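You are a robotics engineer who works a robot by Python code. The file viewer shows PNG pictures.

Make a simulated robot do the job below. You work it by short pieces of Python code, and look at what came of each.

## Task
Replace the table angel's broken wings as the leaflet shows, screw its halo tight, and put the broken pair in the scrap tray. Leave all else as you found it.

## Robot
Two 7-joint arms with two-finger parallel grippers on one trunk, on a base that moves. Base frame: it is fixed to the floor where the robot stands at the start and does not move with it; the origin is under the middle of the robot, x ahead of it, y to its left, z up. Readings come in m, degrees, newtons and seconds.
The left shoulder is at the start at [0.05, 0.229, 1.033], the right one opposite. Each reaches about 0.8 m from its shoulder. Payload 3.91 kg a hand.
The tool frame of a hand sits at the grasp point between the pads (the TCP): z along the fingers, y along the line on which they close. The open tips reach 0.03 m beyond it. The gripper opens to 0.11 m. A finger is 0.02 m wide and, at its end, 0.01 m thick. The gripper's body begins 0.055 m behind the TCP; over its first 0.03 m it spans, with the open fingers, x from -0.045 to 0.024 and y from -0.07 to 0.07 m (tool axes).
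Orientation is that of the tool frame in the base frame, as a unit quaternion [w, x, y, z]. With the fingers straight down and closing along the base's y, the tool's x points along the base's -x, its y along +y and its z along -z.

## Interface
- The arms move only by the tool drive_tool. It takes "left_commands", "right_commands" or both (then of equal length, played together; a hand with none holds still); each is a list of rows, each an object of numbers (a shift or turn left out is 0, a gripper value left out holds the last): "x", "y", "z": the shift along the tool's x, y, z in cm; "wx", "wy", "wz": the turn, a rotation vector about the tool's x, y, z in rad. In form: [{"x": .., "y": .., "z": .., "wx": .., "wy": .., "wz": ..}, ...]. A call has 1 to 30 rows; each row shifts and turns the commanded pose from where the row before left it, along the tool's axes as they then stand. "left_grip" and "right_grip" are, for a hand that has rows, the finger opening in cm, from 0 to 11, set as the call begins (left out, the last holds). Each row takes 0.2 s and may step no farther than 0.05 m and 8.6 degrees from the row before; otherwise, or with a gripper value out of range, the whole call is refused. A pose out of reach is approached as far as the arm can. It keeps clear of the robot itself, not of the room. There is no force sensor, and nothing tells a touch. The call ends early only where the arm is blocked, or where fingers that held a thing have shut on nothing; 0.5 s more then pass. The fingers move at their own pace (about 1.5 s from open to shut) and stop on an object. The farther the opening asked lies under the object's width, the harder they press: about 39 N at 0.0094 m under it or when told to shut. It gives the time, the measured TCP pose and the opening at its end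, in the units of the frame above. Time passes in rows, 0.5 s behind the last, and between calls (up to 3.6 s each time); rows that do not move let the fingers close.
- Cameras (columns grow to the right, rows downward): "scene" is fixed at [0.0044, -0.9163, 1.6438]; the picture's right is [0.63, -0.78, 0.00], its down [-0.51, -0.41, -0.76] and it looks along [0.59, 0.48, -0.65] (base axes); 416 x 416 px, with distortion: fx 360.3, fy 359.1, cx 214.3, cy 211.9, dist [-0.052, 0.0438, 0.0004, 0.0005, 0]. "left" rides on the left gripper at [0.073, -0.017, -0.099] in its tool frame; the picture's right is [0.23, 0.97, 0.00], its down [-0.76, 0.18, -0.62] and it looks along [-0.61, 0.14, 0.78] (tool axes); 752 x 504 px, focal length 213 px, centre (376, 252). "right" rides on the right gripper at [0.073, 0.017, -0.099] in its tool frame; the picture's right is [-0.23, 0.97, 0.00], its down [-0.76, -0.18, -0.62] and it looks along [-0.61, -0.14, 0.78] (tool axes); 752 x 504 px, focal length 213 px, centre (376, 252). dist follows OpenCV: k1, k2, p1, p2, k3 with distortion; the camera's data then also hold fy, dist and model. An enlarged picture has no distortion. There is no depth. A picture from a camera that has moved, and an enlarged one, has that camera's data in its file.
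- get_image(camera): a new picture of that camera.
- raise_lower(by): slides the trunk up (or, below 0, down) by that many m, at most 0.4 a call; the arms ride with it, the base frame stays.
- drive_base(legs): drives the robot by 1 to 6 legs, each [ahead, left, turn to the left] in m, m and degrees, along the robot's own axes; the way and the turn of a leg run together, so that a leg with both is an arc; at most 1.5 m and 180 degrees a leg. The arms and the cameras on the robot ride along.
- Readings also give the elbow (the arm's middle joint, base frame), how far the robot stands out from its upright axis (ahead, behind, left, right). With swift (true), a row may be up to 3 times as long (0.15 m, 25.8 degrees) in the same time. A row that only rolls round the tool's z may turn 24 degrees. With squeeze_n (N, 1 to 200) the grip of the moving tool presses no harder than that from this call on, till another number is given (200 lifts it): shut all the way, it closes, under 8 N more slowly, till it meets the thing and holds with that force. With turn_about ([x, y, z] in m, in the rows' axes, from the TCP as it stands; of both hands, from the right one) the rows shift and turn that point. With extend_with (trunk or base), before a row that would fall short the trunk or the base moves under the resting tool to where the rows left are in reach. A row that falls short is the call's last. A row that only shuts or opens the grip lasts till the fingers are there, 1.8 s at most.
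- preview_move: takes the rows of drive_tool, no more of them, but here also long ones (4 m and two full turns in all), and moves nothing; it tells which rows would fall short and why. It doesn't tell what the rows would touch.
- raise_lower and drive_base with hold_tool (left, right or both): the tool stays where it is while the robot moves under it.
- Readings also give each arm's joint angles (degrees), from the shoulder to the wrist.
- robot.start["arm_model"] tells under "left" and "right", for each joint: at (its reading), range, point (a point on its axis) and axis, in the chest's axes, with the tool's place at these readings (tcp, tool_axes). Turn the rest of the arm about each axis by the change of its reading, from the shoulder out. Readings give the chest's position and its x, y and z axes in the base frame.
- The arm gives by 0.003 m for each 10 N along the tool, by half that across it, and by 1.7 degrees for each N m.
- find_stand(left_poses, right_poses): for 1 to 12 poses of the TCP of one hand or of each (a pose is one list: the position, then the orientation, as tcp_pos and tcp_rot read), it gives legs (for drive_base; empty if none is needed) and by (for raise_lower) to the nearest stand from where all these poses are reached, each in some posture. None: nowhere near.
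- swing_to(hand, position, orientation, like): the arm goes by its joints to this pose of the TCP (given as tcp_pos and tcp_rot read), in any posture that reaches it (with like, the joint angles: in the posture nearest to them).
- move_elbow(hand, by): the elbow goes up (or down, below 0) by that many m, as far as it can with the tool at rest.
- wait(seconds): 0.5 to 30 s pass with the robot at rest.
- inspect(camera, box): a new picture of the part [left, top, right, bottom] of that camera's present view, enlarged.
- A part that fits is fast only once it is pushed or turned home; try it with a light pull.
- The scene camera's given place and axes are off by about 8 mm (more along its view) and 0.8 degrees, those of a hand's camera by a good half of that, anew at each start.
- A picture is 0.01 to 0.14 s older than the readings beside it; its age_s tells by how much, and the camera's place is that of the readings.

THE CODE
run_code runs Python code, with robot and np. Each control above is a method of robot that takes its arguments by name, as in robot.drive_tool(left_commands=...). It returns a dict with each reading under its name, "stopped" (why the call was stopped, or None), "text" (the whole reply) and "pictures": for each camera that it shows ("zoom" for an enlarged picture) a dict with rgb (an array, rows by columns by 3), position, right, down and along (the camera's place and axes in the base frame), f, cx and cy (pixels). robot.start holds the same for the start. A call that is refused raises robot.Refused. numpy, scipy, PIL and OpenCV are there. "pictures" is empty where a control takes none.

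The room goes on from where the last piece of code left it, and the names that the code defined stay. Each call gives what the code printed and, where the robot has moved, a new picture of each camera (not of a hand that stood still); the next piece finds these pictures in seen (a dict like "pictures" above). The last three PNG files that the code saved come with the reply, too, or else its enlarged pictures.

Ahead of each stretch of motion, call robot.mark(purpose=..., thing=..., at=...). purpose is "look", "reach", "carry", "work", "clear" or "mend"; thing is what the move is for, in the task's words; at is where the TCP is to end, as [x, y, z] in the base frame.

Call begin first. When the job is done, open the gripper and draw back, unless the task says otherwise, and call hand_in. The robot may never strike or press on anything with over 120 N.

Request:
begin()

```text
The code runs in /workdir/runs/start0.
clock: 0.0
left_tcp_pos: [0.4128, -0.0551, 1.1929]
left_tcp_rot: [-0.001, 0.001, 1.0, 0.001]
left_finger_gap: 0.1097
left_joint angles: [133.7, -7.3, -89.5, 45.1, -53.1, 115.2, -118.8]
left_elbow: [0.2692, 0.1703, 1.2433]
right_tcp_pos: [0.3182, -0.3593, 1.2471]
right_tcp_rot: [0.001, -0.001, 1.0, 0.0]
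right_finger_gap: 0.1098
right_joint angles: [2.9, 146.3, 20.5, 76.7, -33.6, 115.2, -170.1]
right_elbow: [0.054, -0.3936, 1.2988]
trunk travel left (down, up): [-0.253, 0.25]
robot x, y, heading: [-0.0003, -0.0023, -0.2]
stands out: [0.459, 0.295, 0.295, 0.463]
chest position: [0.0008, -0.0002, 1.0323]
chest axes: [[1.0, 0.0, 0.0], [0.0, 1.0, 0.0], [0.0, 0.0, 1.0]]
at 0 s; pictures: scene, right, left
```

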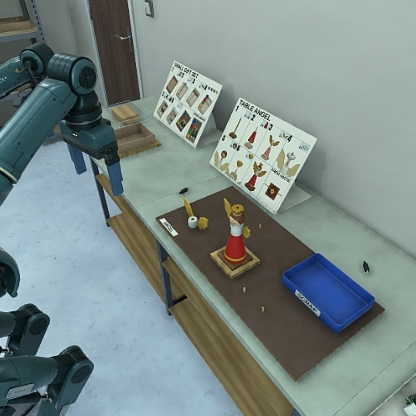

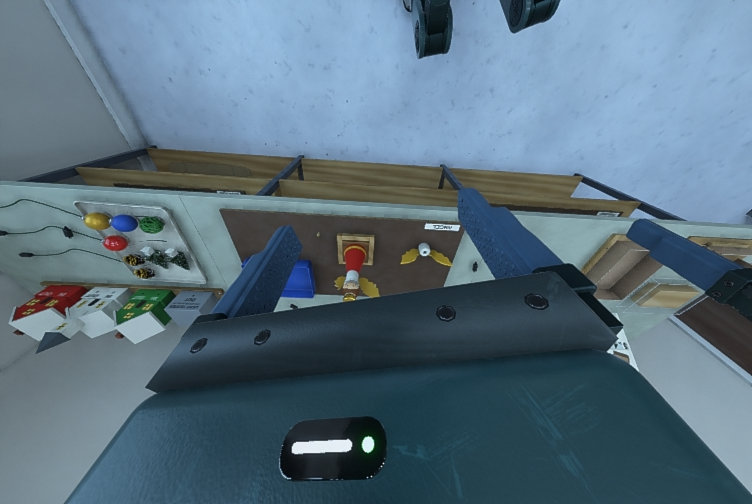

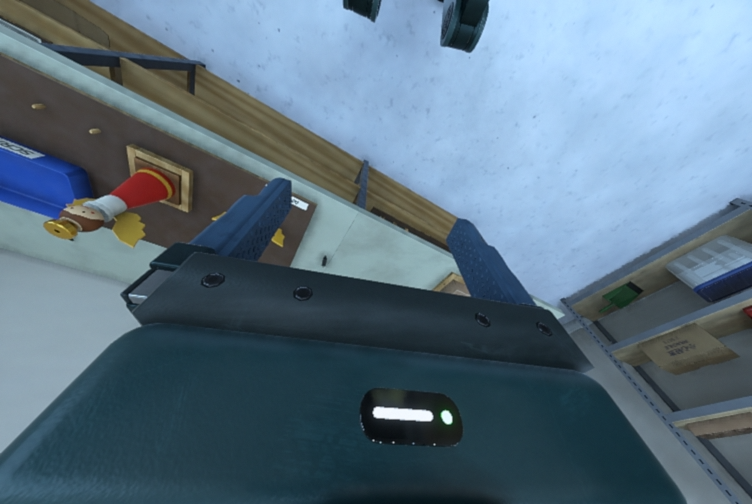

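```python
from PIL import Image
import json
def zoom(cam, box, name):
    r = robot.inspect(camera=cam, box=box)
    p = r['pictures']['zoom']
    Image.fromarray(p['rgb']).save(name)
    print(name, p['rgb'].shape, {k:v for k,v in p.items() if k!='rgb'})
    return p
z1=zoom('scene',[205,90,325,215],'z1.png')
z2=zoom('scene',[195,185,285,285],'z2.png')
z3=zoom('scene',[150,180,220,250],'z3.png')
print(robot.start.keys())
print(robot.start['arm_model'])
```

```text
z1.png (416, 416, 3) {'position': array([ 0.0044, -0.9163,  1.6438]), 'right': array([ 0.6267, -0.7793,  0.    ]), 'down': array([-0.5072, -0.4079, -0.7591]), 'along': array([ 0.5916,  0.4758, -0.6509]), 'f': 1184.4, 'cx': 39.7, 'cy': 405.7, 'age_s': 0.048}
z2.png (416, 416, 3) {'position': array([ 0.0044, -0.9163,  1.6438]), 'right': array([ 0.6267, -0.7793,  0.    ]), 'down': array([-0.5072, -0.4079, -0.7591]), 'along': array([ 0.5916,  0.4758, -0.6509]), 'f': 1489.7, 'cx': 101.3, 'cy': 111.7, 'age_s': 0.048}
z3.png (416, 416, 3) {'position': array([ 0.0044, -0.9163,  1.6438]), 'right': array([ 0.6267, -0.7793,  0.    ]), 'down': array([-0.5072, -0.4079, -0.7591]), 'along': array([ 0.5916,  0.4758, -0.6509]), 'f': 2129.4, 'cx': 381.3, 'cy': 189.5, 'age_s': 0.048}
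dict_keys(['stopped', 'text', 'clock', 'left_tcp_pos', 'left_tcp_rot', 'left_finger_gap', 'left_joint angles', 'left_elbow', 'right_tcp_pos', 'right_tcp_rot', 'right_finger_gap', 'right_joint angles', 'right_elbow', 'trunk travel left (down, up)', 'robot x, y, heading', 'stands out', 'chest position', 'chest axes', 'pictures', 'arm_model'])
{'left': {'at': [133.73, -7.29, -89.55, 45.15, -53.06, 115.16, -118.83], 'range': [[-66.0, 170.0], [-23.0, 147.0], [-147.0, 147.0], [2.0, 144.0], [-164.0, 164.0], [-115.0, 115.0], [-172.0, 172.0]], 'point': [[0.05, 0.1646, 0.0], [0.05, 0.229, 0.0], [0.1167, 0.2172, 0.0638], [0.2702, 0.1698, 0.2109], [0.3237, 0.1059, 0.2627], [0.4128, -0.0558, 0.3495], [0.4128, -0.0558, 0.2945]], 'axis': [[0.0, -1.0, 0.0], [-0.6913, 0.0, 0.7226], [-0.7167, 0.1269, -0.6857], [0.6905, -0.0079, -0.7232], [-0.4366, 0.7926, -0.4255], [0.8759, 0.4825, 0.0], [-0.0002, 0.0003, 1.0]], 'slides': [False, False, False, False, False, False, False], 'tcp': [0.4128, -0.0558, 0.1595], 'tool_axes': [[-1.0, -0.0003, -0.0002], [-0.0003, 1.0, -0.0003], [0.0002, -0.0003, -1.0]]}, 'right': {'at': [2.9, 146.34, 20.47, 76.73, -33.59, 115.16, -170.14], 'range': [[-66.0, 170.0], [-23.0, 147.0], [-147.0, 147.0], [2.0, 144.0], [-164.0, 164.0], [-115.0, 115.0], [-172.0, 172.0]], 'point': [[0.05, -0.1646, 0.0], [0.05, -0.229, 0.0], [0.0461, -0.2805, 0.0773], [0.0555, -0.395, 0.2625], [0.136, -0.3921, 0.3184], [0.3179, -0.3603, 0.4052], [0.3179, -0.3603, 0.3502]], 'axis': [[0.0, -1.0, 0.0], [-0.9987, 0.0, -0.0505], [-0.0421, -0.5543, 0.8313], [-0.3755, 0.7798, 0.5009], [0.8915, 0.1561, 0.4252], [-0.1726, 0.985, 0.0003], [0.0, 0.0003, -1.0]], 'slides': [False, False, False, False, False, False, False], 'tcp': [0.3179, -0.3602, 0.2152], 'tool_axes': [[-1.0, -0.0014, 0.0], [-0.0014, 1.0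, 0.0003], [0.0, 0.0003, -1.0]]}}
at 0 s; pictures: z1.png, z2.png, z3.png
```

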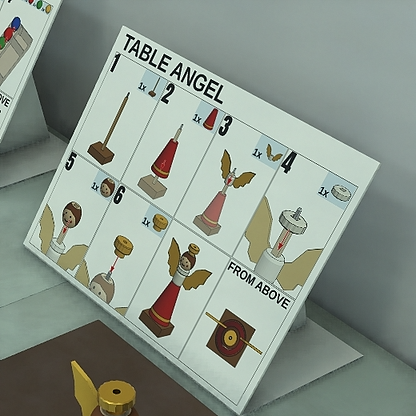

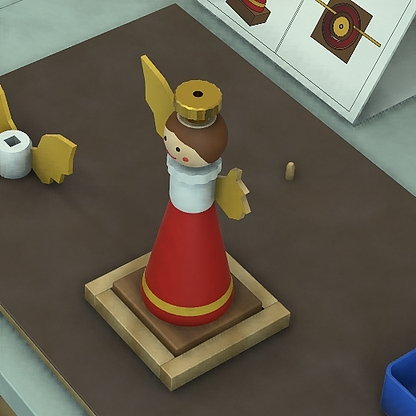

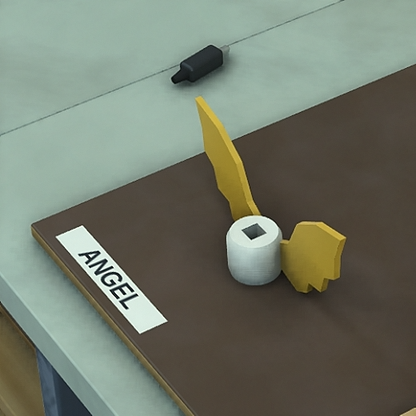

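```python
def zoom2(cam, box, name, s=2):
    r = robot.inspect(camera=cam, box=box)
    p = r['pictures']['zoom']
    im=Image.fromarray(p['rgb'])
    if s!=1: im=im.resize((int(im.width*s),int(im.height*s)),Image.LANCZOS)
    im.save(name)
    return p
a=zoom2('scene',[218,100,278,160],'z1.png')
a=zoom2('scene',[255,120,315,180],'z2.png')
a=zoom2('scene',[207,132,267,192],'z3.png')
```

```text
at 0 s; pictures: z1.png, z2.png, z3.png
```

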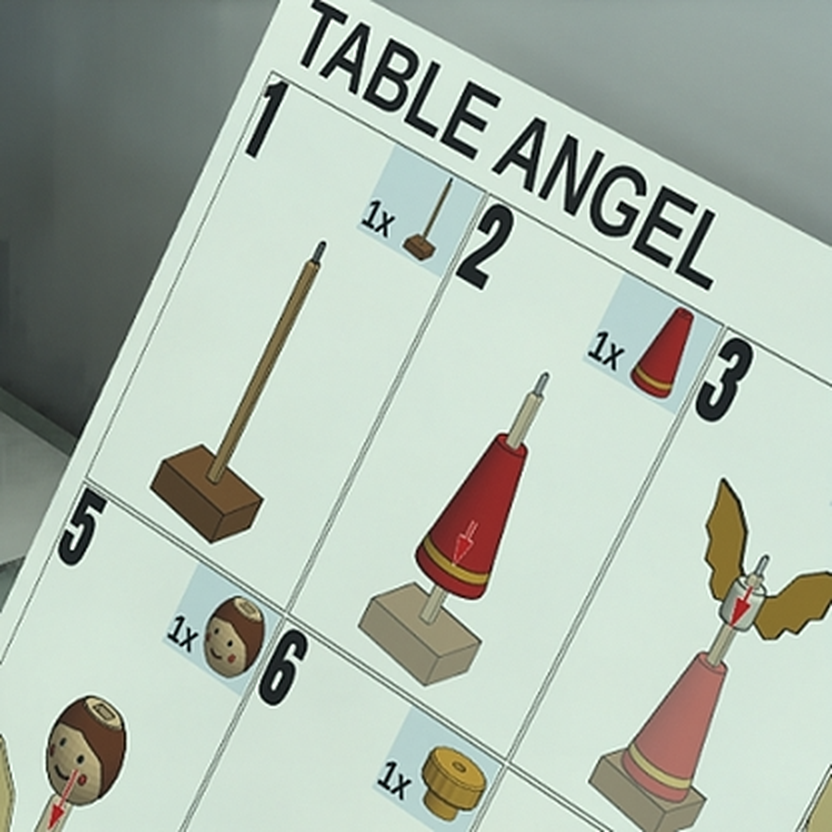

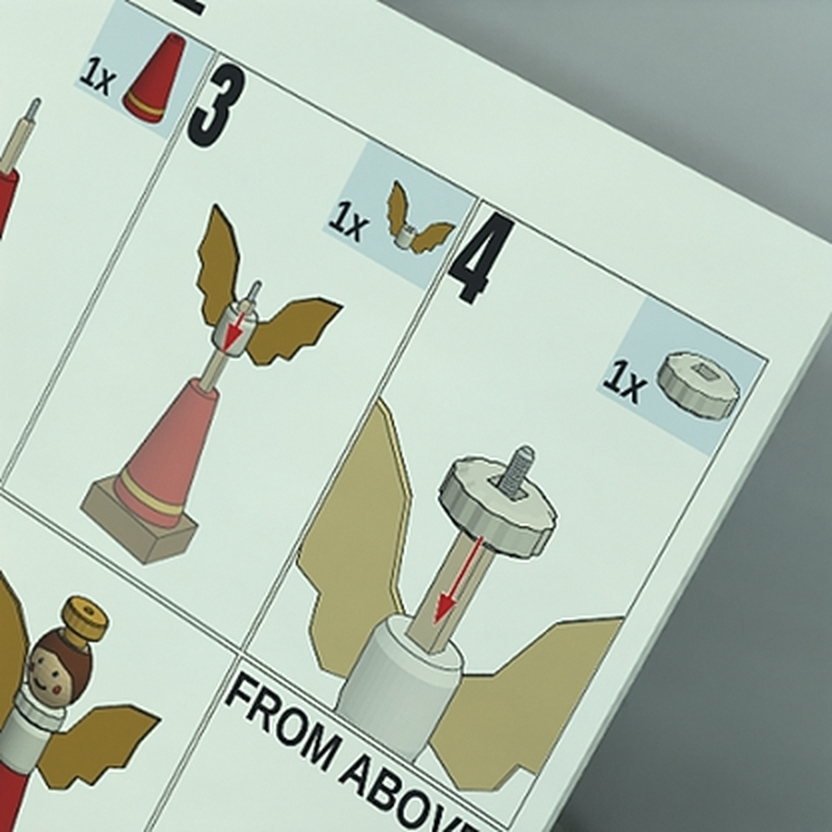

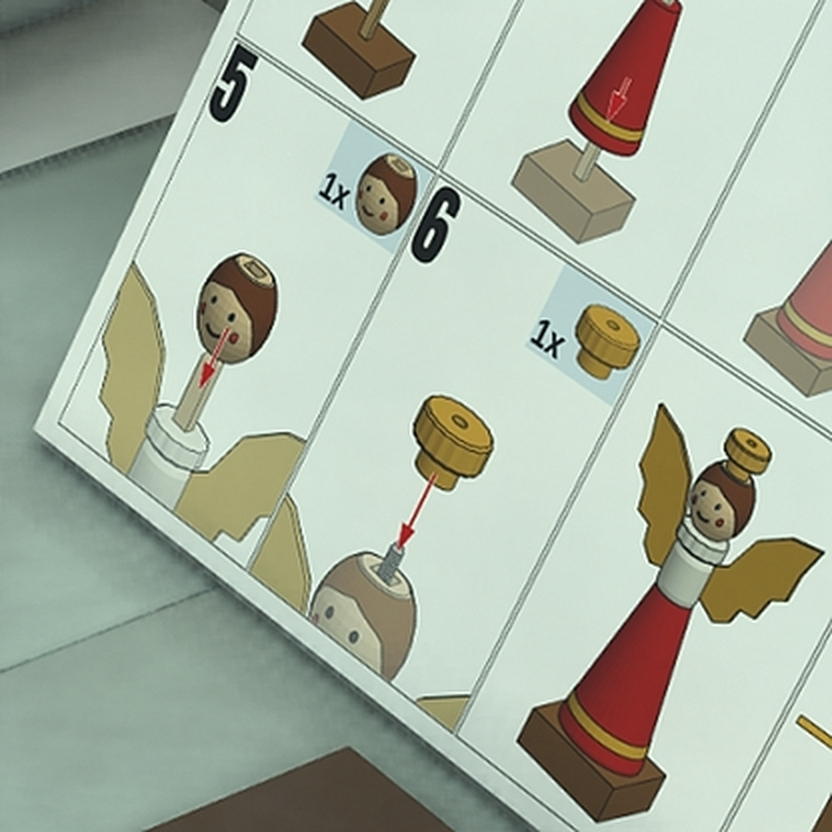

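```python
a=zoom2('scene',[238,150,298,210],'z1.png')
a=zoom2('left',[20,120,210,260],'z2.png',1.5)
a=zoom2('right',[310,210,470,315],'z3.png',1.5)
```

```text
at 0 s; pictures: z1.png, z2.png, z3.png
```

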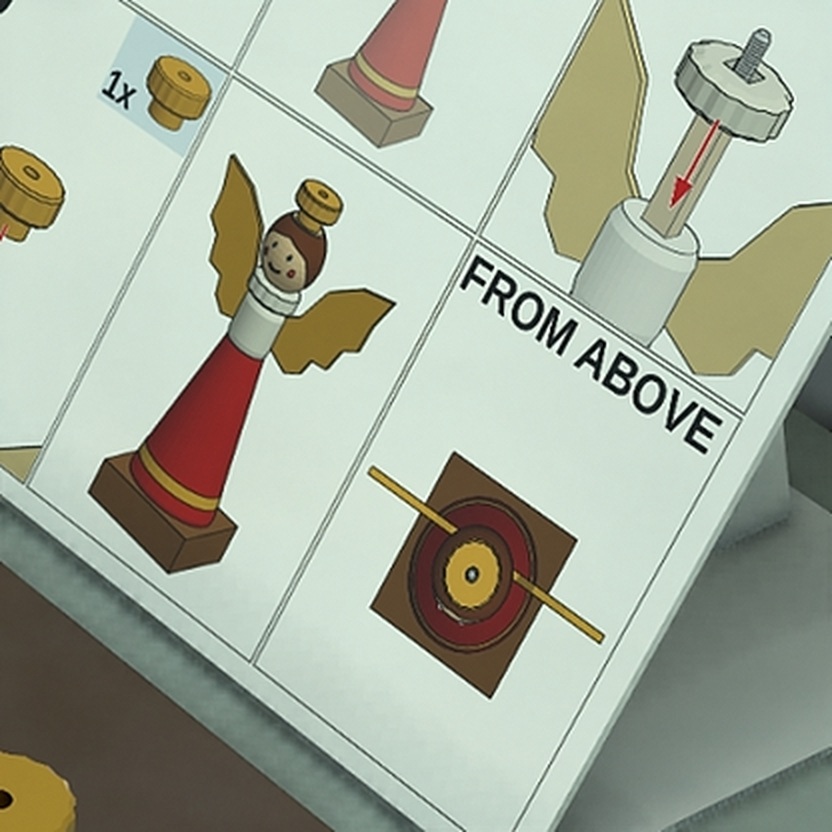

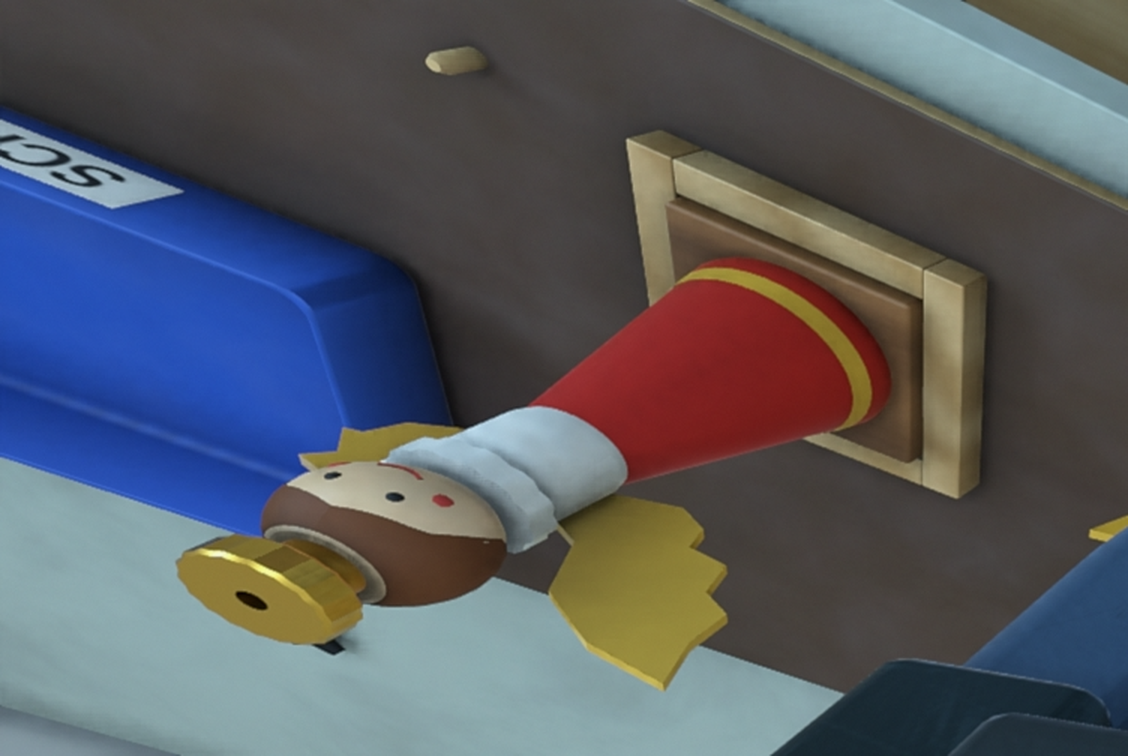

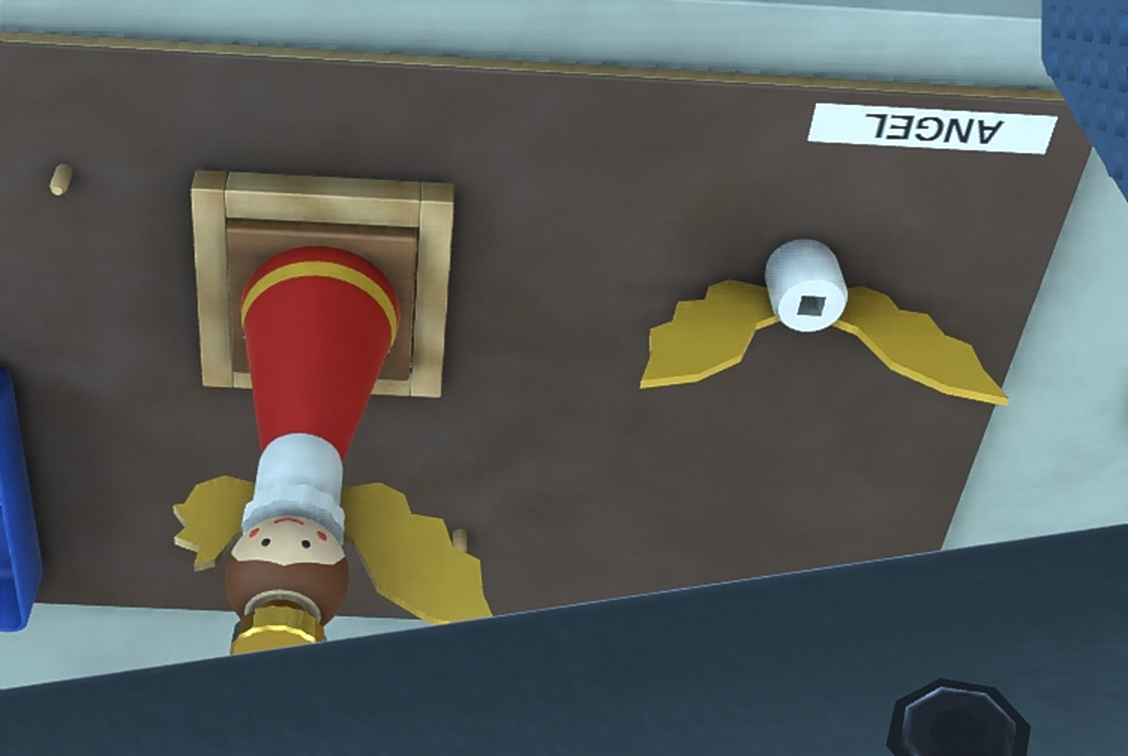

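```python
import pickle
P={}
def snap(key,cam,box,s=2,name=None):
    p=zoom2(cam,box,name or key+'.png',s)
    p['s']=s; p['cam']=cam
    P[key]=p
    print(key,p['rgb'].shape,p['position'],p['f'],p['cx'],p['cy'])
    return p
snap('s_top','scene',[208,190,268,250],2.5)
snap('s_base','scene',[205,225,265,285],2.5)
snap('s_all','scene',[150,170,390,400],2.5)
for k,p in robot.start['pictures'].items(): print(k,{a:b for a,b in p.items() if a!='rgb'})
```

```text
s_top (416, 416, 3) [ 0.0044 -0.9163  1.6438] 2486.3 44.1 151.6
s_base (416, 416, 3) [ 0.0044 -0.9163  1.6438] 2482.9 64.9 -90.6
s_all (416, 416, 3) [ 0.0044 -0.9163  1.6438] 616.2 111.2 80.6
scene {'position': array([ 0.0044, -0.9163,  1.6438]), 'right': array([ 0.6267, -0.7793,  0.    ]), 'down': array([-0.5072, -0.4079, -0.7591]), 'along': array([ 0.5916,  0.4758, -0.6509]), 'f': 360.3, 'cx': 214.3, 'cy': 211.9, 'fy': 359.1, 'dist': array([-0.052 ,  0.0438,  0.0004,  0.0005,  0.    ]), 'model': 'radial', 'age_s': 0.048}
right {'position': array([ 0.245 , -0.3443,  1.3469]), 'right': array([ 2.257e-01,  9.742e-01, -2.000e-04]), 'down': array([ 0.7635, -0.1768,  0.6211]), 'along': array([ 0.605 , -0.1404, -0.7838]), 'f': 212.7, 'cx': 376.0, 'cy': 252.0, 'age_s': 0.034}
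left {'position': array([ 0.3405, -0.073 ,  1.2909]), 'right': array([-0.2284,  0.9736, -0.001 ]), 'down': array([0.7607, 0.179 , 0.6239]), 'along': array([ 0.6076,  0.1418, -0.7815]), 'f': 212.7, 'cx': 376.0, 'cy': 252.0, 'age_s': 0.033}
at 0 s; pictures: s_top.png, s_base.png, s_all.png
```

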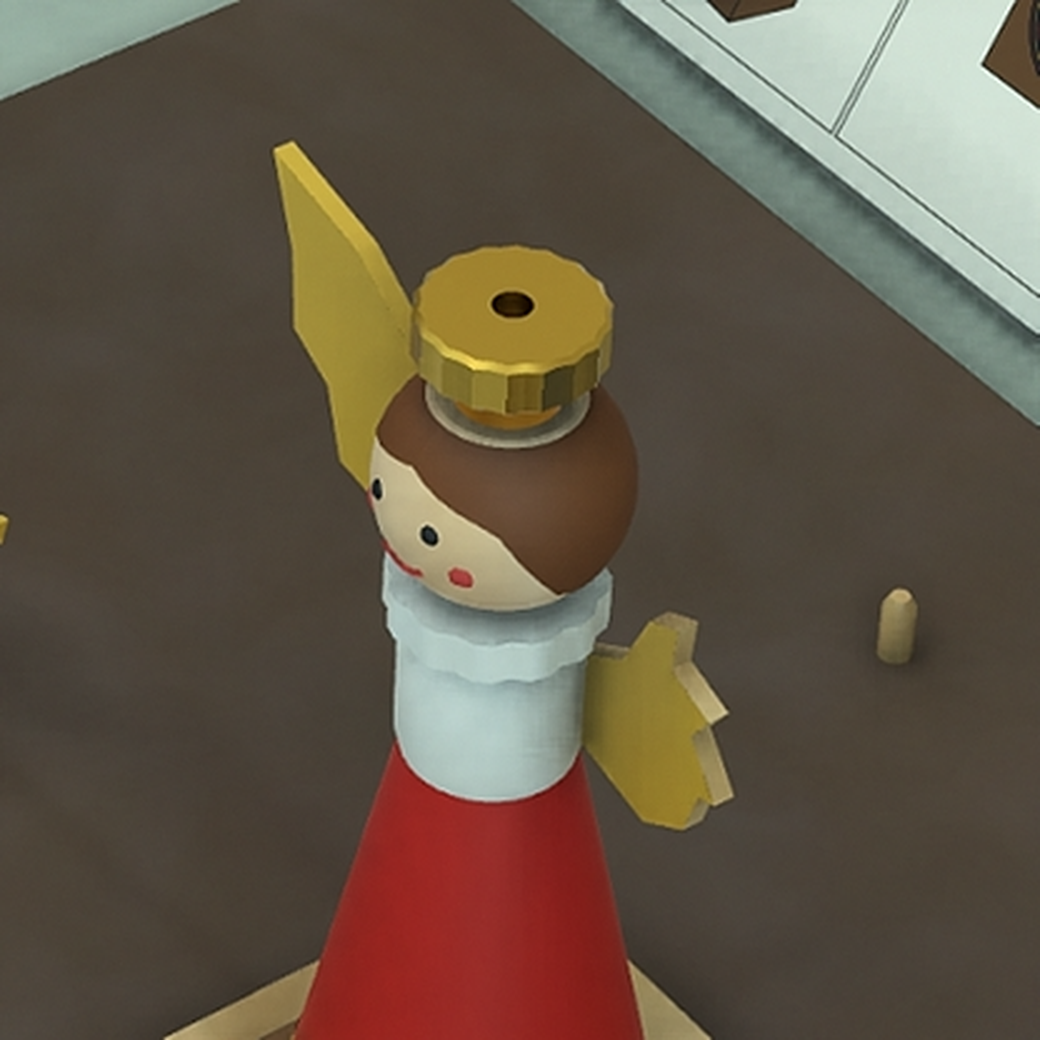

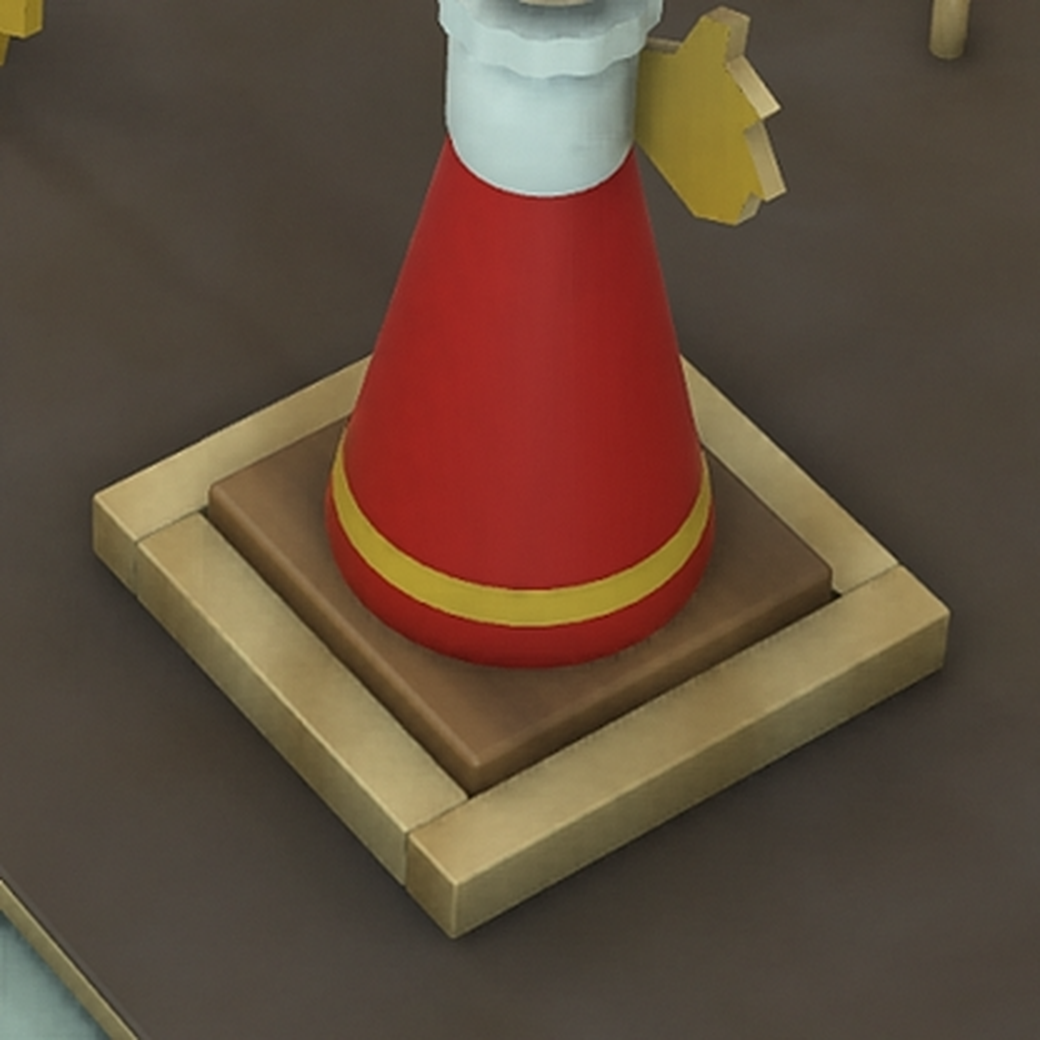

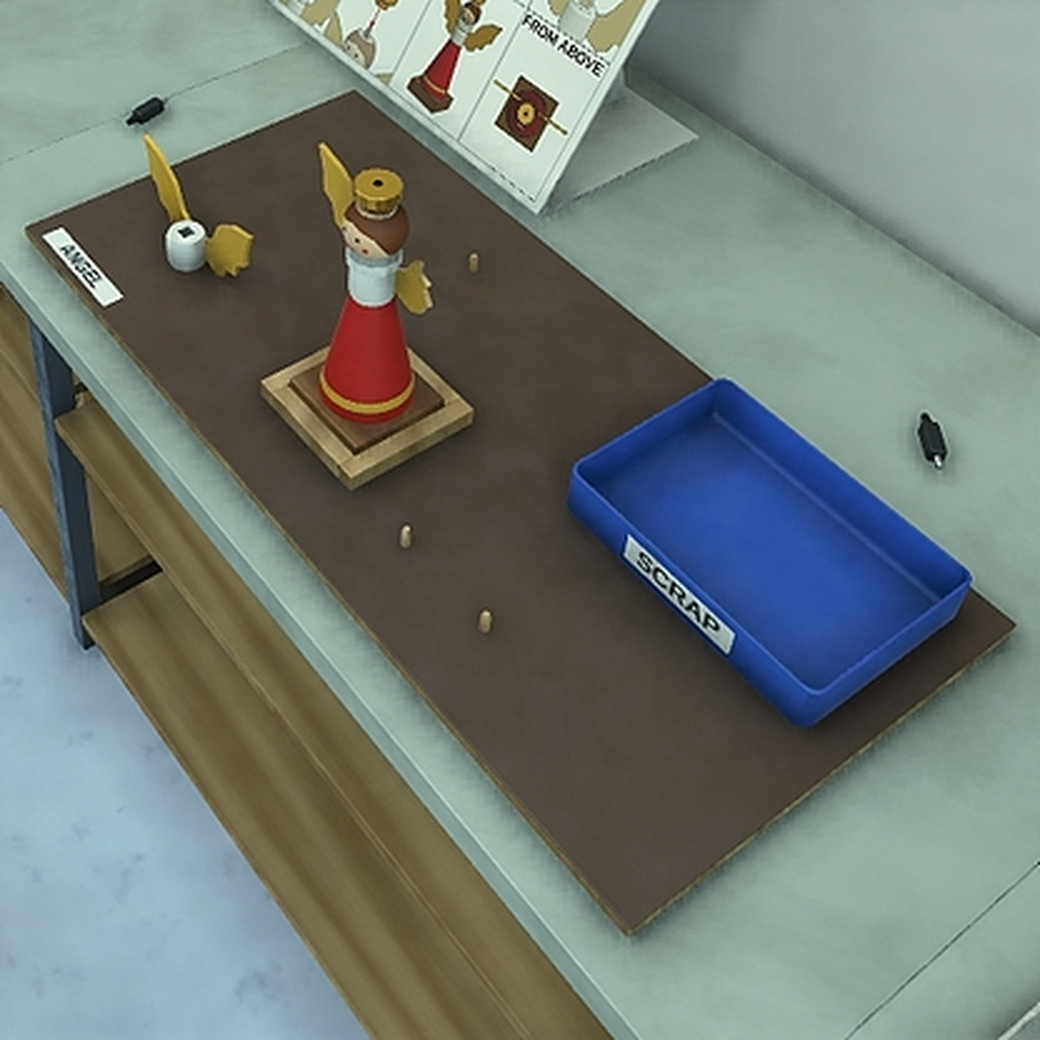

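```python
snap('r_ang','right',[285,220,410,304],1.5)
snap('r_wing','right',[365,212,490,296],1.5)
snap('s_wing','scene',[156,186,216,246],2.5)
```

```text
r_ang (504, 752, 3) [ 0.245  -0.3443  1.3469] 1276.3 547.0 192.0
r_wing (504, 752, 3) [ 0.245  -0.3443  1.3469] 1276.3 67.0 240.0
s_wing (416, 416, 3) [ 0.0044 -0.9163  1.6438] 2486.3 403.7 179.4
at 0 s; pictures: r_ang.png, r_wing.png, s_wing.png
```

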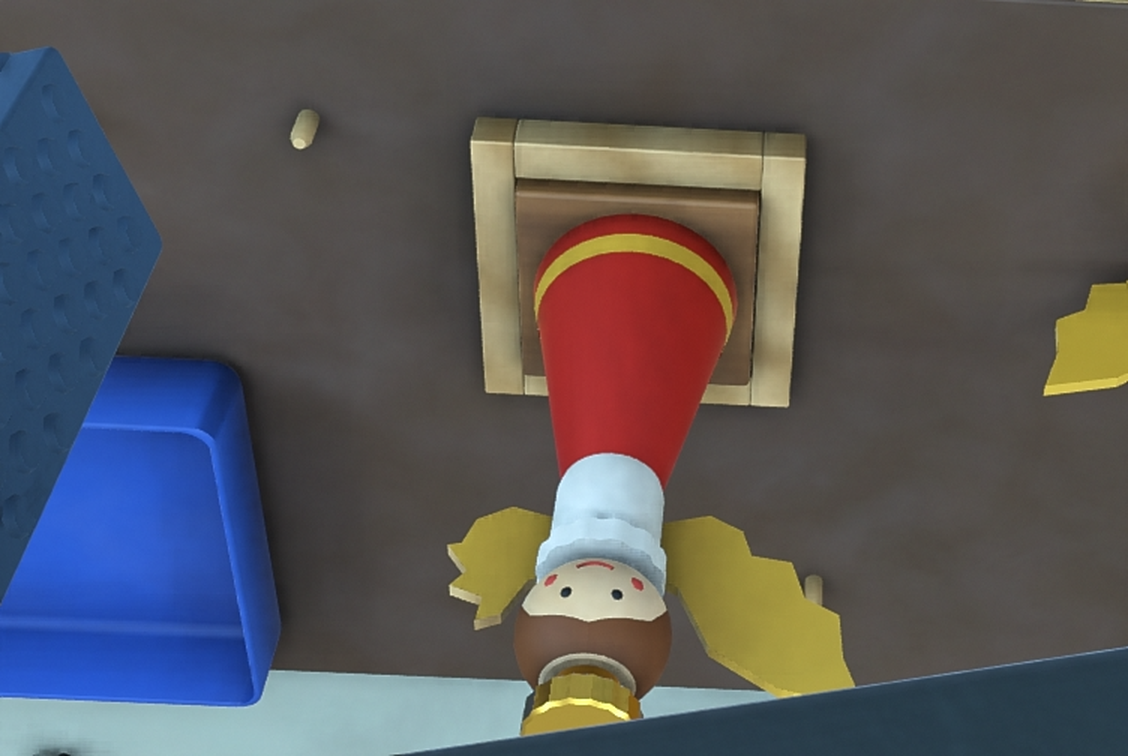

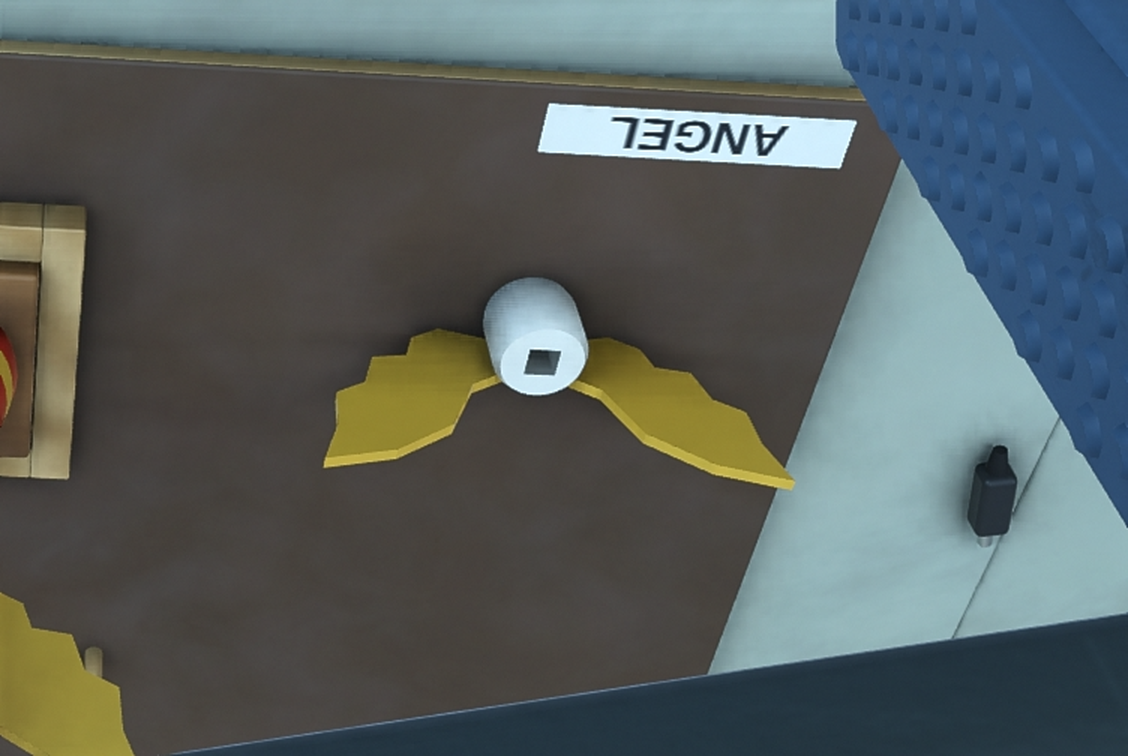

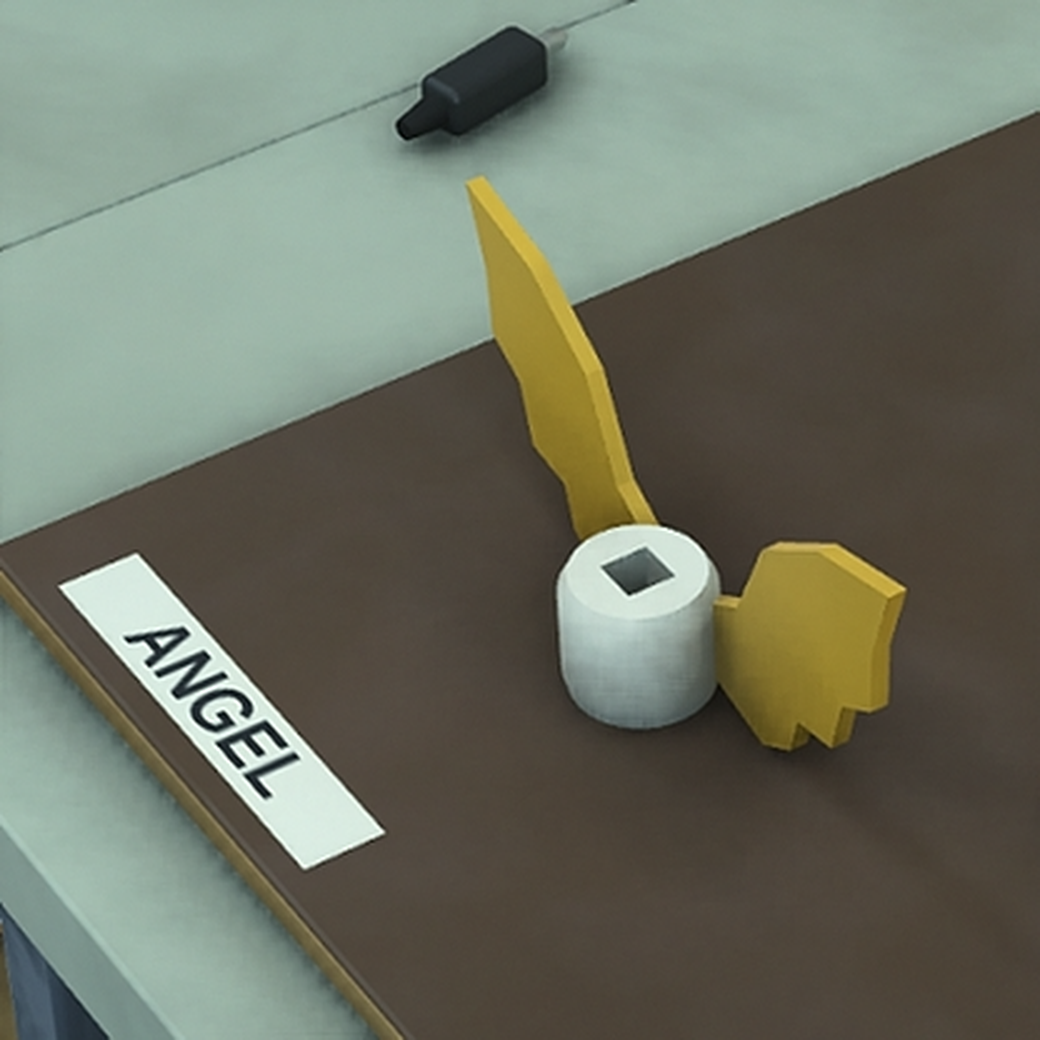

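```python
snap('l_top','left',[30,170,155,254],1.5)
snap('l_base','left',[20,90,210,217],1.5)
snap('s_pegs','scene',[224,270,284,330],2.5)
```

```text
l_top (504, 752, 3) [ 0.3405 -0.073   1.2909] 1276.3 2077.0 492.0
l_base (504, 752, 3) [ 0.3405 -0.073   1.2909] 841.9 1409.0 641.9
s_pegs (416, 416, 3) [ 0.0044 -0.9163  1.6438] 2462.2 -64.8 -398.8
at 0 s; pictures: l_top.png, l_base.png, s_pegs.png
```

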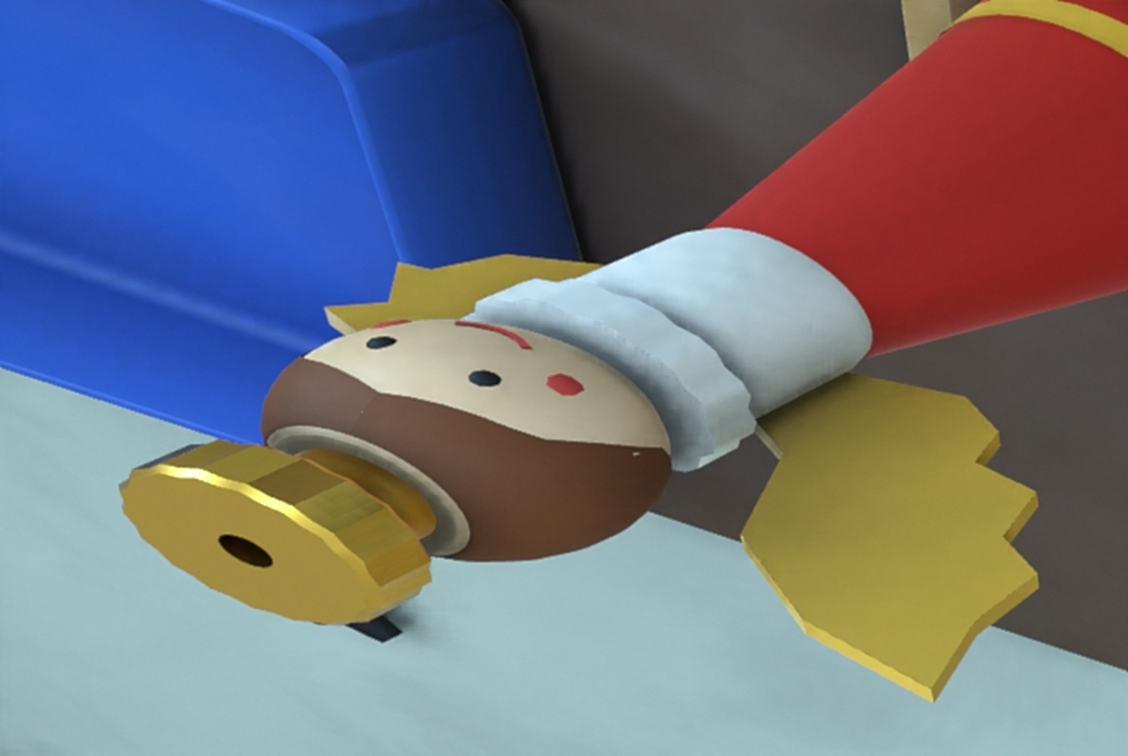

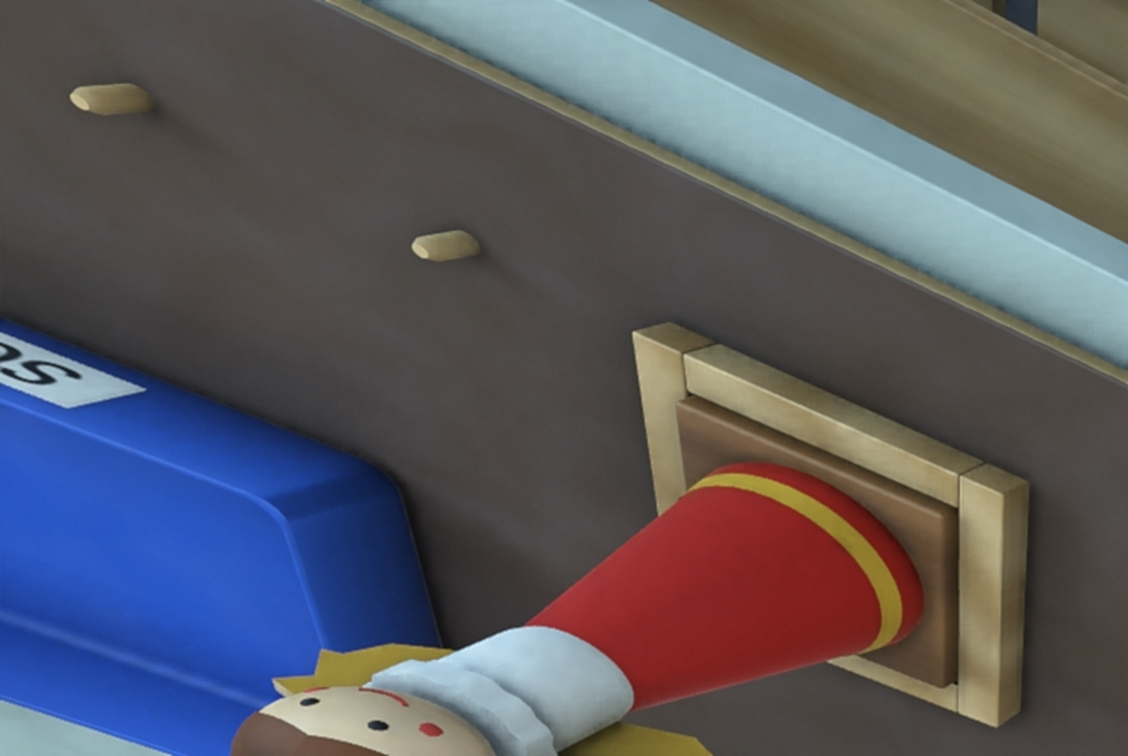

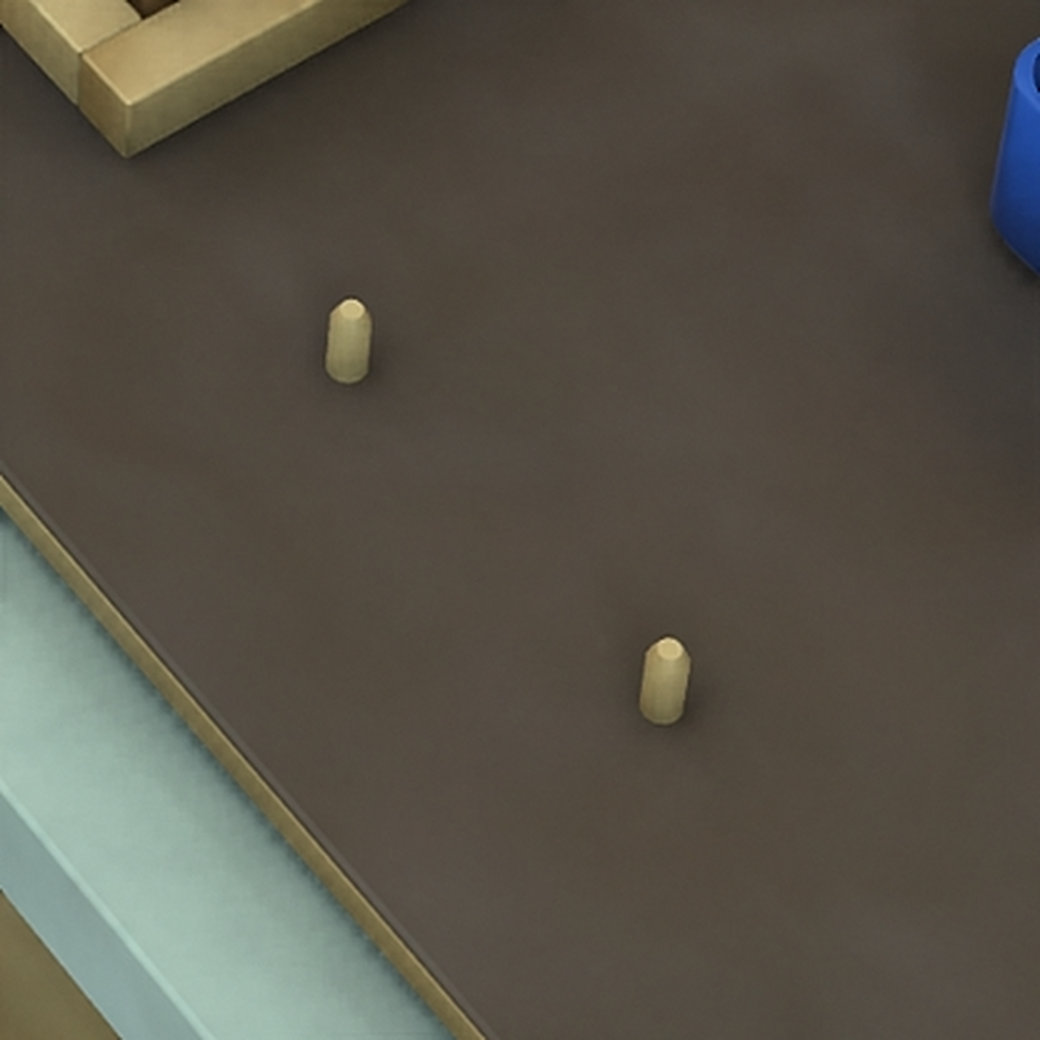

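```python
from scipy.optimize import least_squares
from scipy.spatial.transform import Rotation as Rot
np.set_printoptions(precision=4,suppress=True,linewidth=160)
CAL={c:np.zeros(6) for c in ['scene','left','right']}
def campose(p,cal=None):
    cal=CAL if cal is None else cal
    if '_R' not in p:
        R=np.array([p['right'],p['down'],p['along']]).T
        U,_,Vt=np.linalg.svd(R); p['_R']=U@Vt
    R=p['_R']; d=cal[p['cam']]
    return np.array(p['position'])+R@d[:3], R@Rot.from_rotvec(d[3:]).as_matrix()
def proj(p,X,cal=None):
    c,R=campose(p,cal); q=(np.array(X)-c)@R
    return np.stack([(p['f']*q[...,0]/q[...,2]+p['cx'])*p['s'],(p['f']*q[...,1]/q[...,2]+p['cy'])*p['s']],-1)
def ray(p,uv,cal=None):
    c,R=campose(p,cal); d=R@np.array([(uv[0]/p['s']-p['cx'])/p['f'],(uv[1]/p['s']-p['cy'])/p['f'],1]); return c,d/np.linalg.norm(d)
def onz(p,uv,z):
    c,d=ray(p,uv); return c+d*(z-c[2])/d[2]
def tri(obs):
    A=np.zeros((3,3));b=np.zeros(3)
    for k,uv in obs:
        c,d=ray(P[k],uv);M=np.eye(3)-np.outer(d,d);A+=M;b+=M@c
    return np.linalg.solve(A,b)
OBS={
'nr_t':[('s_base',(457,882)),('r_ang',(471,140)),('l_base',(633,332))],
'nl_t':[('s_base',(94,497)),('r_ang',(806,157)),('l_base',(1004,498))],
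'fr_t':[('s_base',(949,611)),('r_ang',(486,392))],
'fl_t':[('r_ang',(789,407)),('l_base',(999,727))],
'nr_b':[('s_base',(454,938)),('r_ang',(477,117)),('l_base',(671,322))],
'nl_b':[('s_base',(94,552)),('r_ang',(806,135)),('l_base',(1029,483))],
'peg1':[('s_pegs',(352,309)),('r_ang',(299.5,142)),('l_base',(421,250))],
'peg2':[('s_pegs',(670,648)),('l_base',(79,100))],
'halo0':[('s_top',(512,304)),('l_top',(245,551))],
'eyeL':[('s_top',(377,489)),('r_ang',(616.5,594.5)),('l_top',(484,378))],
'eyeR':[('s_top',(429,535)),('r_ang',(566,592)),('l_top',(381,342))],
'lab_nl':[('s_wing',(58,586)),('r_wing',(857,121))],
'lab_fl':[('s_wing',(136,553)),('r_wing',(840,168))],
'lab_fr':[('s_wing',(385,832)),('r_wing',(538,151))],
'lab_nr':[('s_wing',(306,869)),('r_wing',(549,103))],
'h_nl':[('s_wing',(601,566)),('r_wing',(561,351))],
'h_fl':[('s_wing',(645,547)),('r_wing',(555,376))],
'h_fr':[('s_wing',(675,575)),('r_wing',(524,374))],
'h_nr':[('s_wing',(630,596)),('r_wing',(530,349))],
'wl_n':[('s_wing',(466,183)),('r_wing',(795,482))],
'wl_f':[('s_wing',(484,177)),('r_wing',(793,490))],
'wr_n':[('s_wing',(888,597)),('r_wing',(325,459))],
'wr_f':[('s_wing',(907,589)),('r_wing',(324,467))],
'owl_n':[('s_top',(274,149)),('l_top',(932,686))],
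'owl_f':[('s_top',(293,142)),('l_top',(934,702))],
}
cams=['scene','left','right']
SIG={'scene':np.array([.005,.005,.008]+[np.radians(.5)]*3),'left':np.array([.003]*3+[np.radians(.3)]*3),'right':np.array([.003]*3+[np.radians(.3)]*3)}
LEVEL=[['nr_t','nl_t','fr_t','fl_t'],['nr_b','nl_b','lab_nl','lab_fl','lab_fr','lab_nr'],['peg1','peg2'],['h_nl','h_fl','h_fr','h_nr'],['wl_n','wl_f','wr_n','wr_f']]
def bundle(verbose=True):
    names=list(OBS)
    x0=np.concatenate([CAL[c] for c in cams]+[tri(OBS[n]) for n in names])
    def res(x):
        cal={c:x[6*i:6*i+6] for i,c in enumerate(cams)}
        X={n:x[18+3*i:21+3*i] for i,n in enumerate(names)}
        r=[cal[c]/SIG[c] for c in cams]
        for n in names:
            for k,uv in OBS[n]: r.append((proj(P[k],X[n],cal)-uv)/1.5)
        for g in LEVEL:
            z=np.array([X[n][2] for n in g]); r.append((z-z.mean())/0.0004)
        return np.concatenate(r)
    s=least_squares(res,x0,x_scale=0.001,loss='soft_l1')
    for i,c in enumerate(cams): CAL[c]=s.x[6*i:6*i+6]
    X={n:s.x[18+3*i:21+3*i] for i,n in enumerate(names)}
    C=np.linalg.inv(s.jac.T@s.jac); sd=np.sqrt(np.diag(C))
    if verbose:
        for i,c in enumerate(cams): print(c,CAL[c][:3]*1000,np.degrees(CAL[c][3:]))
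        for i,n in enumerate(names): print(n,X[n],sd[18+3*i:21+3*i]*1000,[np.round(proj(P[k],X[n])-uv,1).tolist() for k,uv in OBS[n]])
    return X
X=bundle()
print(np.mean([X[k] for k in LEVEL[0]],0))
for a,b in [('nr_t','nl_t'),('fr_t','fl_t'),('nr_t','fr_t'),('nl_t','fl_t'),('wr_n','wl_n'),('h_nr','h_nl'),('h_nr','h_fr'),('lab_nr','lab_nl')]:
    d=X[b]-X[a]; print(a,b,np.linalg.norm(d),np.degrees(np.arctan2(d[1],d[0])))
```

```text
scene [-4.1259  3.6799 -5.2122] [0.4244 0.0686 0.0426]
left [-1.0502  1.82   -0.7672] [-0.2909  0.2758 -0.0956]
right [ 0.7861 -0.315   1.3212] [ 0.3304 -0.0682 -0.1404]
nr_t [ 0.5557 -0.5326  0.8289] [4.6463 3.8922 6.2043] [[-0.2, 1.2], [-0.0, 1.0], [0.6, 0.5]]
nl_t [ 0.5866 -0.4286  0.8284] [4.8604 3.3134 6.1783] [[-0.1, -1.0], [-0.5, 0.9], [-0.0, -2.9]]
fr_t [ 0.6591 -0.5634  0.8287] [5.5864 4.2431 6.2448] [[0.2, -0.2], [0.0, -0.7]]
fl_t [ 0.6905 -0.4591  0.8286] [5.8714 3.665  6.254 ] [[0.3, -0.2], [-0.4, 0.2]]
nr_b [ 0.5556 -0.5326  0.8147] [4.6968 3.9056 6.349 ] [[0.0, 0.0], [0.1, -0.2], [-0.1, 0.2]]
nl_b [ 0.5864 -0.4288  0.8145] [4.8992 3.3283 6.3384] [[0.3, -2.2], [-0.6, -1.0], [-0.1, -1.1]]
peg1 [ 0.5435 -0.5869  0.8296] [4.6277 4.2737 6.2718] [[-0.4, -0.3], [-0.9, 0.5], [-0.1, 0.0]]
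peg2 [ 0.5205 -0.6635  0.8299] [4.5692 4.8677 6.3627] [[0.0, 0.4], [0.3, 0.2]]
halo0 [ 0.6229 -0.496   1.0249] [4.6521 3.608  4.3316] [[0.2, -0.5], [0.1, -0.6]]
eyeL [ 0.6055 -0.4837  0.9915] [4.562  3.5139 4.5689] [[0.3, -0.2], [0.4, -0.2], [-0.1, -0.3]]
eyeR [ 0.6016 -0.4968  0.9915] [4.5413 3.5884 4.579 ] [[-0.2, 0.4], [-0.1, 0.1], [-0.1, 0.4]]
lab_nl [ 0.6097 -0.1801  0.8148] [5.2968 3.4173 6.3783] [[0.2, 0.2], [0.4, 0.0]]
lab_fl [ 0.6267 -0.1852  0.8148] [5.4491 3.4175 6.3794] [[0.2, 0.3], [0.5, 0.0]]
lab_fr [ 0.5985 -0.2806  0.8148] [5.1084 3.1113 6.366 ] [[0.0, 0.5], [0.5, 0.5]]
lab_nr [ 0.5815 -0.2758  0.8147] [4.9622 3.0903 6.3638] [[-0.3, 0.6], [0.2, 1.2]]
h_nl [ 0.6598 -0.2833  0.8426] [5.5435 3.1656 6.151 ] [[0.1, 0.2], [0.3, 0.2]]
h_fl [ 0.6696 -0.2862  0.8425] [5.6378 3.1795 6.1529] [[0.3, -0.3], [-0.0, -0.9]]
h_fr [ 0.6669 -0.2963  0.8425] [5.6048 3.1692 6.1514] [[-0.1, 0.1], [0.0, 0.2]]
h_nr [ 0.6568 -0.2935  0.8425] [5.508  3.1537 6.1495] [[-0.2, 0.0], [-0.2, 0.4]]
wl_n [ 0.6937 -0.2199  0.8861] [5.7979 3.2963 5.7109] [[0.2, -0.4], [-0.1, -0.8]]
wl_f [ 0.6976 -0.2209  0.8859] [5.8436 3.3234 5.7144] [[-0.6, -0.8], [-1.6, 0.1]]
wr_n [ 0.6503 -0.3648  0.8863] [5.2874 3.162  5.6921] [[0.6, 0.0], [0.7, -1.3]]
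wr_f [ 0.6543 -0.3659  0.8861] [5.319  3.1669 5.6905] [[-0.0, 0.1], [0.1, 0.1]]
owl_n [ 0.6533 -0.4259  1.0024] [4.9315 3.2711 4.5042] [[-0.4, 1.2], [-0.2, 1.7]]
owl_f [ 0.6571 -0.427   1.0024] [4.9651 3.2814 4.5098] [[0.0, -0.0], [0.0, -0.1]]
[ 0.623  -0.4959  0.8286]
nr_t nl_t 0.10843749944712419 73.42973279059747
fr_t fl_t 0.10885480363182384 73.23343255820595
nr_t fr_t 0.10791184756758164 -16.57065253298657
nl_t fl_t 0.10828549558329241 -16.349353074694267
wr_n wl_n 0.15130734064049525 73.34746134586318
h_nr h_nl 0.010563279562002112 73.43483750315183
h_nr h_fr 0.010500842828466845 -15.649864154659602
lab_nr lab_nl 0.09974908525061822 73.55480330104002
at 0 s; pictures: none, as the robot has not moved
```

```python
from PIL import ImageDraw
def base_im(p):
    im=Image.fromarray(p['rgb']); s=p['s']
    return im.resize((int(im.width*s),int(im.height*s)),Image.LANCZOS)
def circ(c,r,n=90):
    t=np.linspace(0,2*np.pi,n); return np.array(c)+r*np.stack([np.cos(t),np.sin(t),0*t],1)
def overlay(key,curves,name,pts=()):
    p=P[key]; im=base_im(p); d=ImageDraw.Draw(im)
    cols=['cyan','magenta','lime','blue','orange','red','white']
    for i,cv in enumerate(curves):
        uv=proj(p,cv); d.line([tuple(a) for a in uv],fill=cols[i%len(cols)],width=1)
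    for q in pts:
        u,v=proj(p,q); d.line([(u-6,v),(u+6,v)],fill='red'); d.line([(u,v-6),(u,v+6)],fill='red')
    im.save(name)
A=np.array([0.623,-0.496])
prof=[(1.025,0.0167),(1.025,0.0033),(1.015,0.0167),(1.005,0.009),(1.005,0.0135),(0.987,0.022),(0.969,0.0195),(0.961,0.0195),(0.935,0.016),(0.835,0.035)]
cv=[circ([*A,z],r) for z,r in prof]
overlay('s_top',cv,'o1.png');overlay('l_top',cv,'o2.png')
W=np.mean([X[k] for k in LEVEL[3]],0);print(W)
overlay('s_wing',[circ(W,0.0135),circ(W-[0,0,0.003],0.016),circ(W-[0,0,0.025],0.016),circ(W-[0,0,0.028],0.0135)],'o3.png')
print(onz(P['s_top'],(901,596),0.8297))
for uv in [(573,468),(722,377),(973,573),(812,693)]: print(onz(P['s_all'],uv,0.855))
print(onz(P['s_all'],(806,727),0.815),onz(P['s_all'],(568,503),0.815))
```

```text
[ 0.6633 -0.2898  0.8425]
[ 0.7948 -0.4751  0.8297]
[ 0.6354 -0.6545  0.855 ]
[ 0.7721 -0.6939  0.855 ]
[ 0.7173 -0.8899  0.855 ]
[ 0.5762 -0.8473  0.855 ]
[ 0.5818 -0.8505  0.815 ] [ 0.639  -0.6541  0.815 ]
at 0 s; pictures: o1.png, o2.png, o3.png
```

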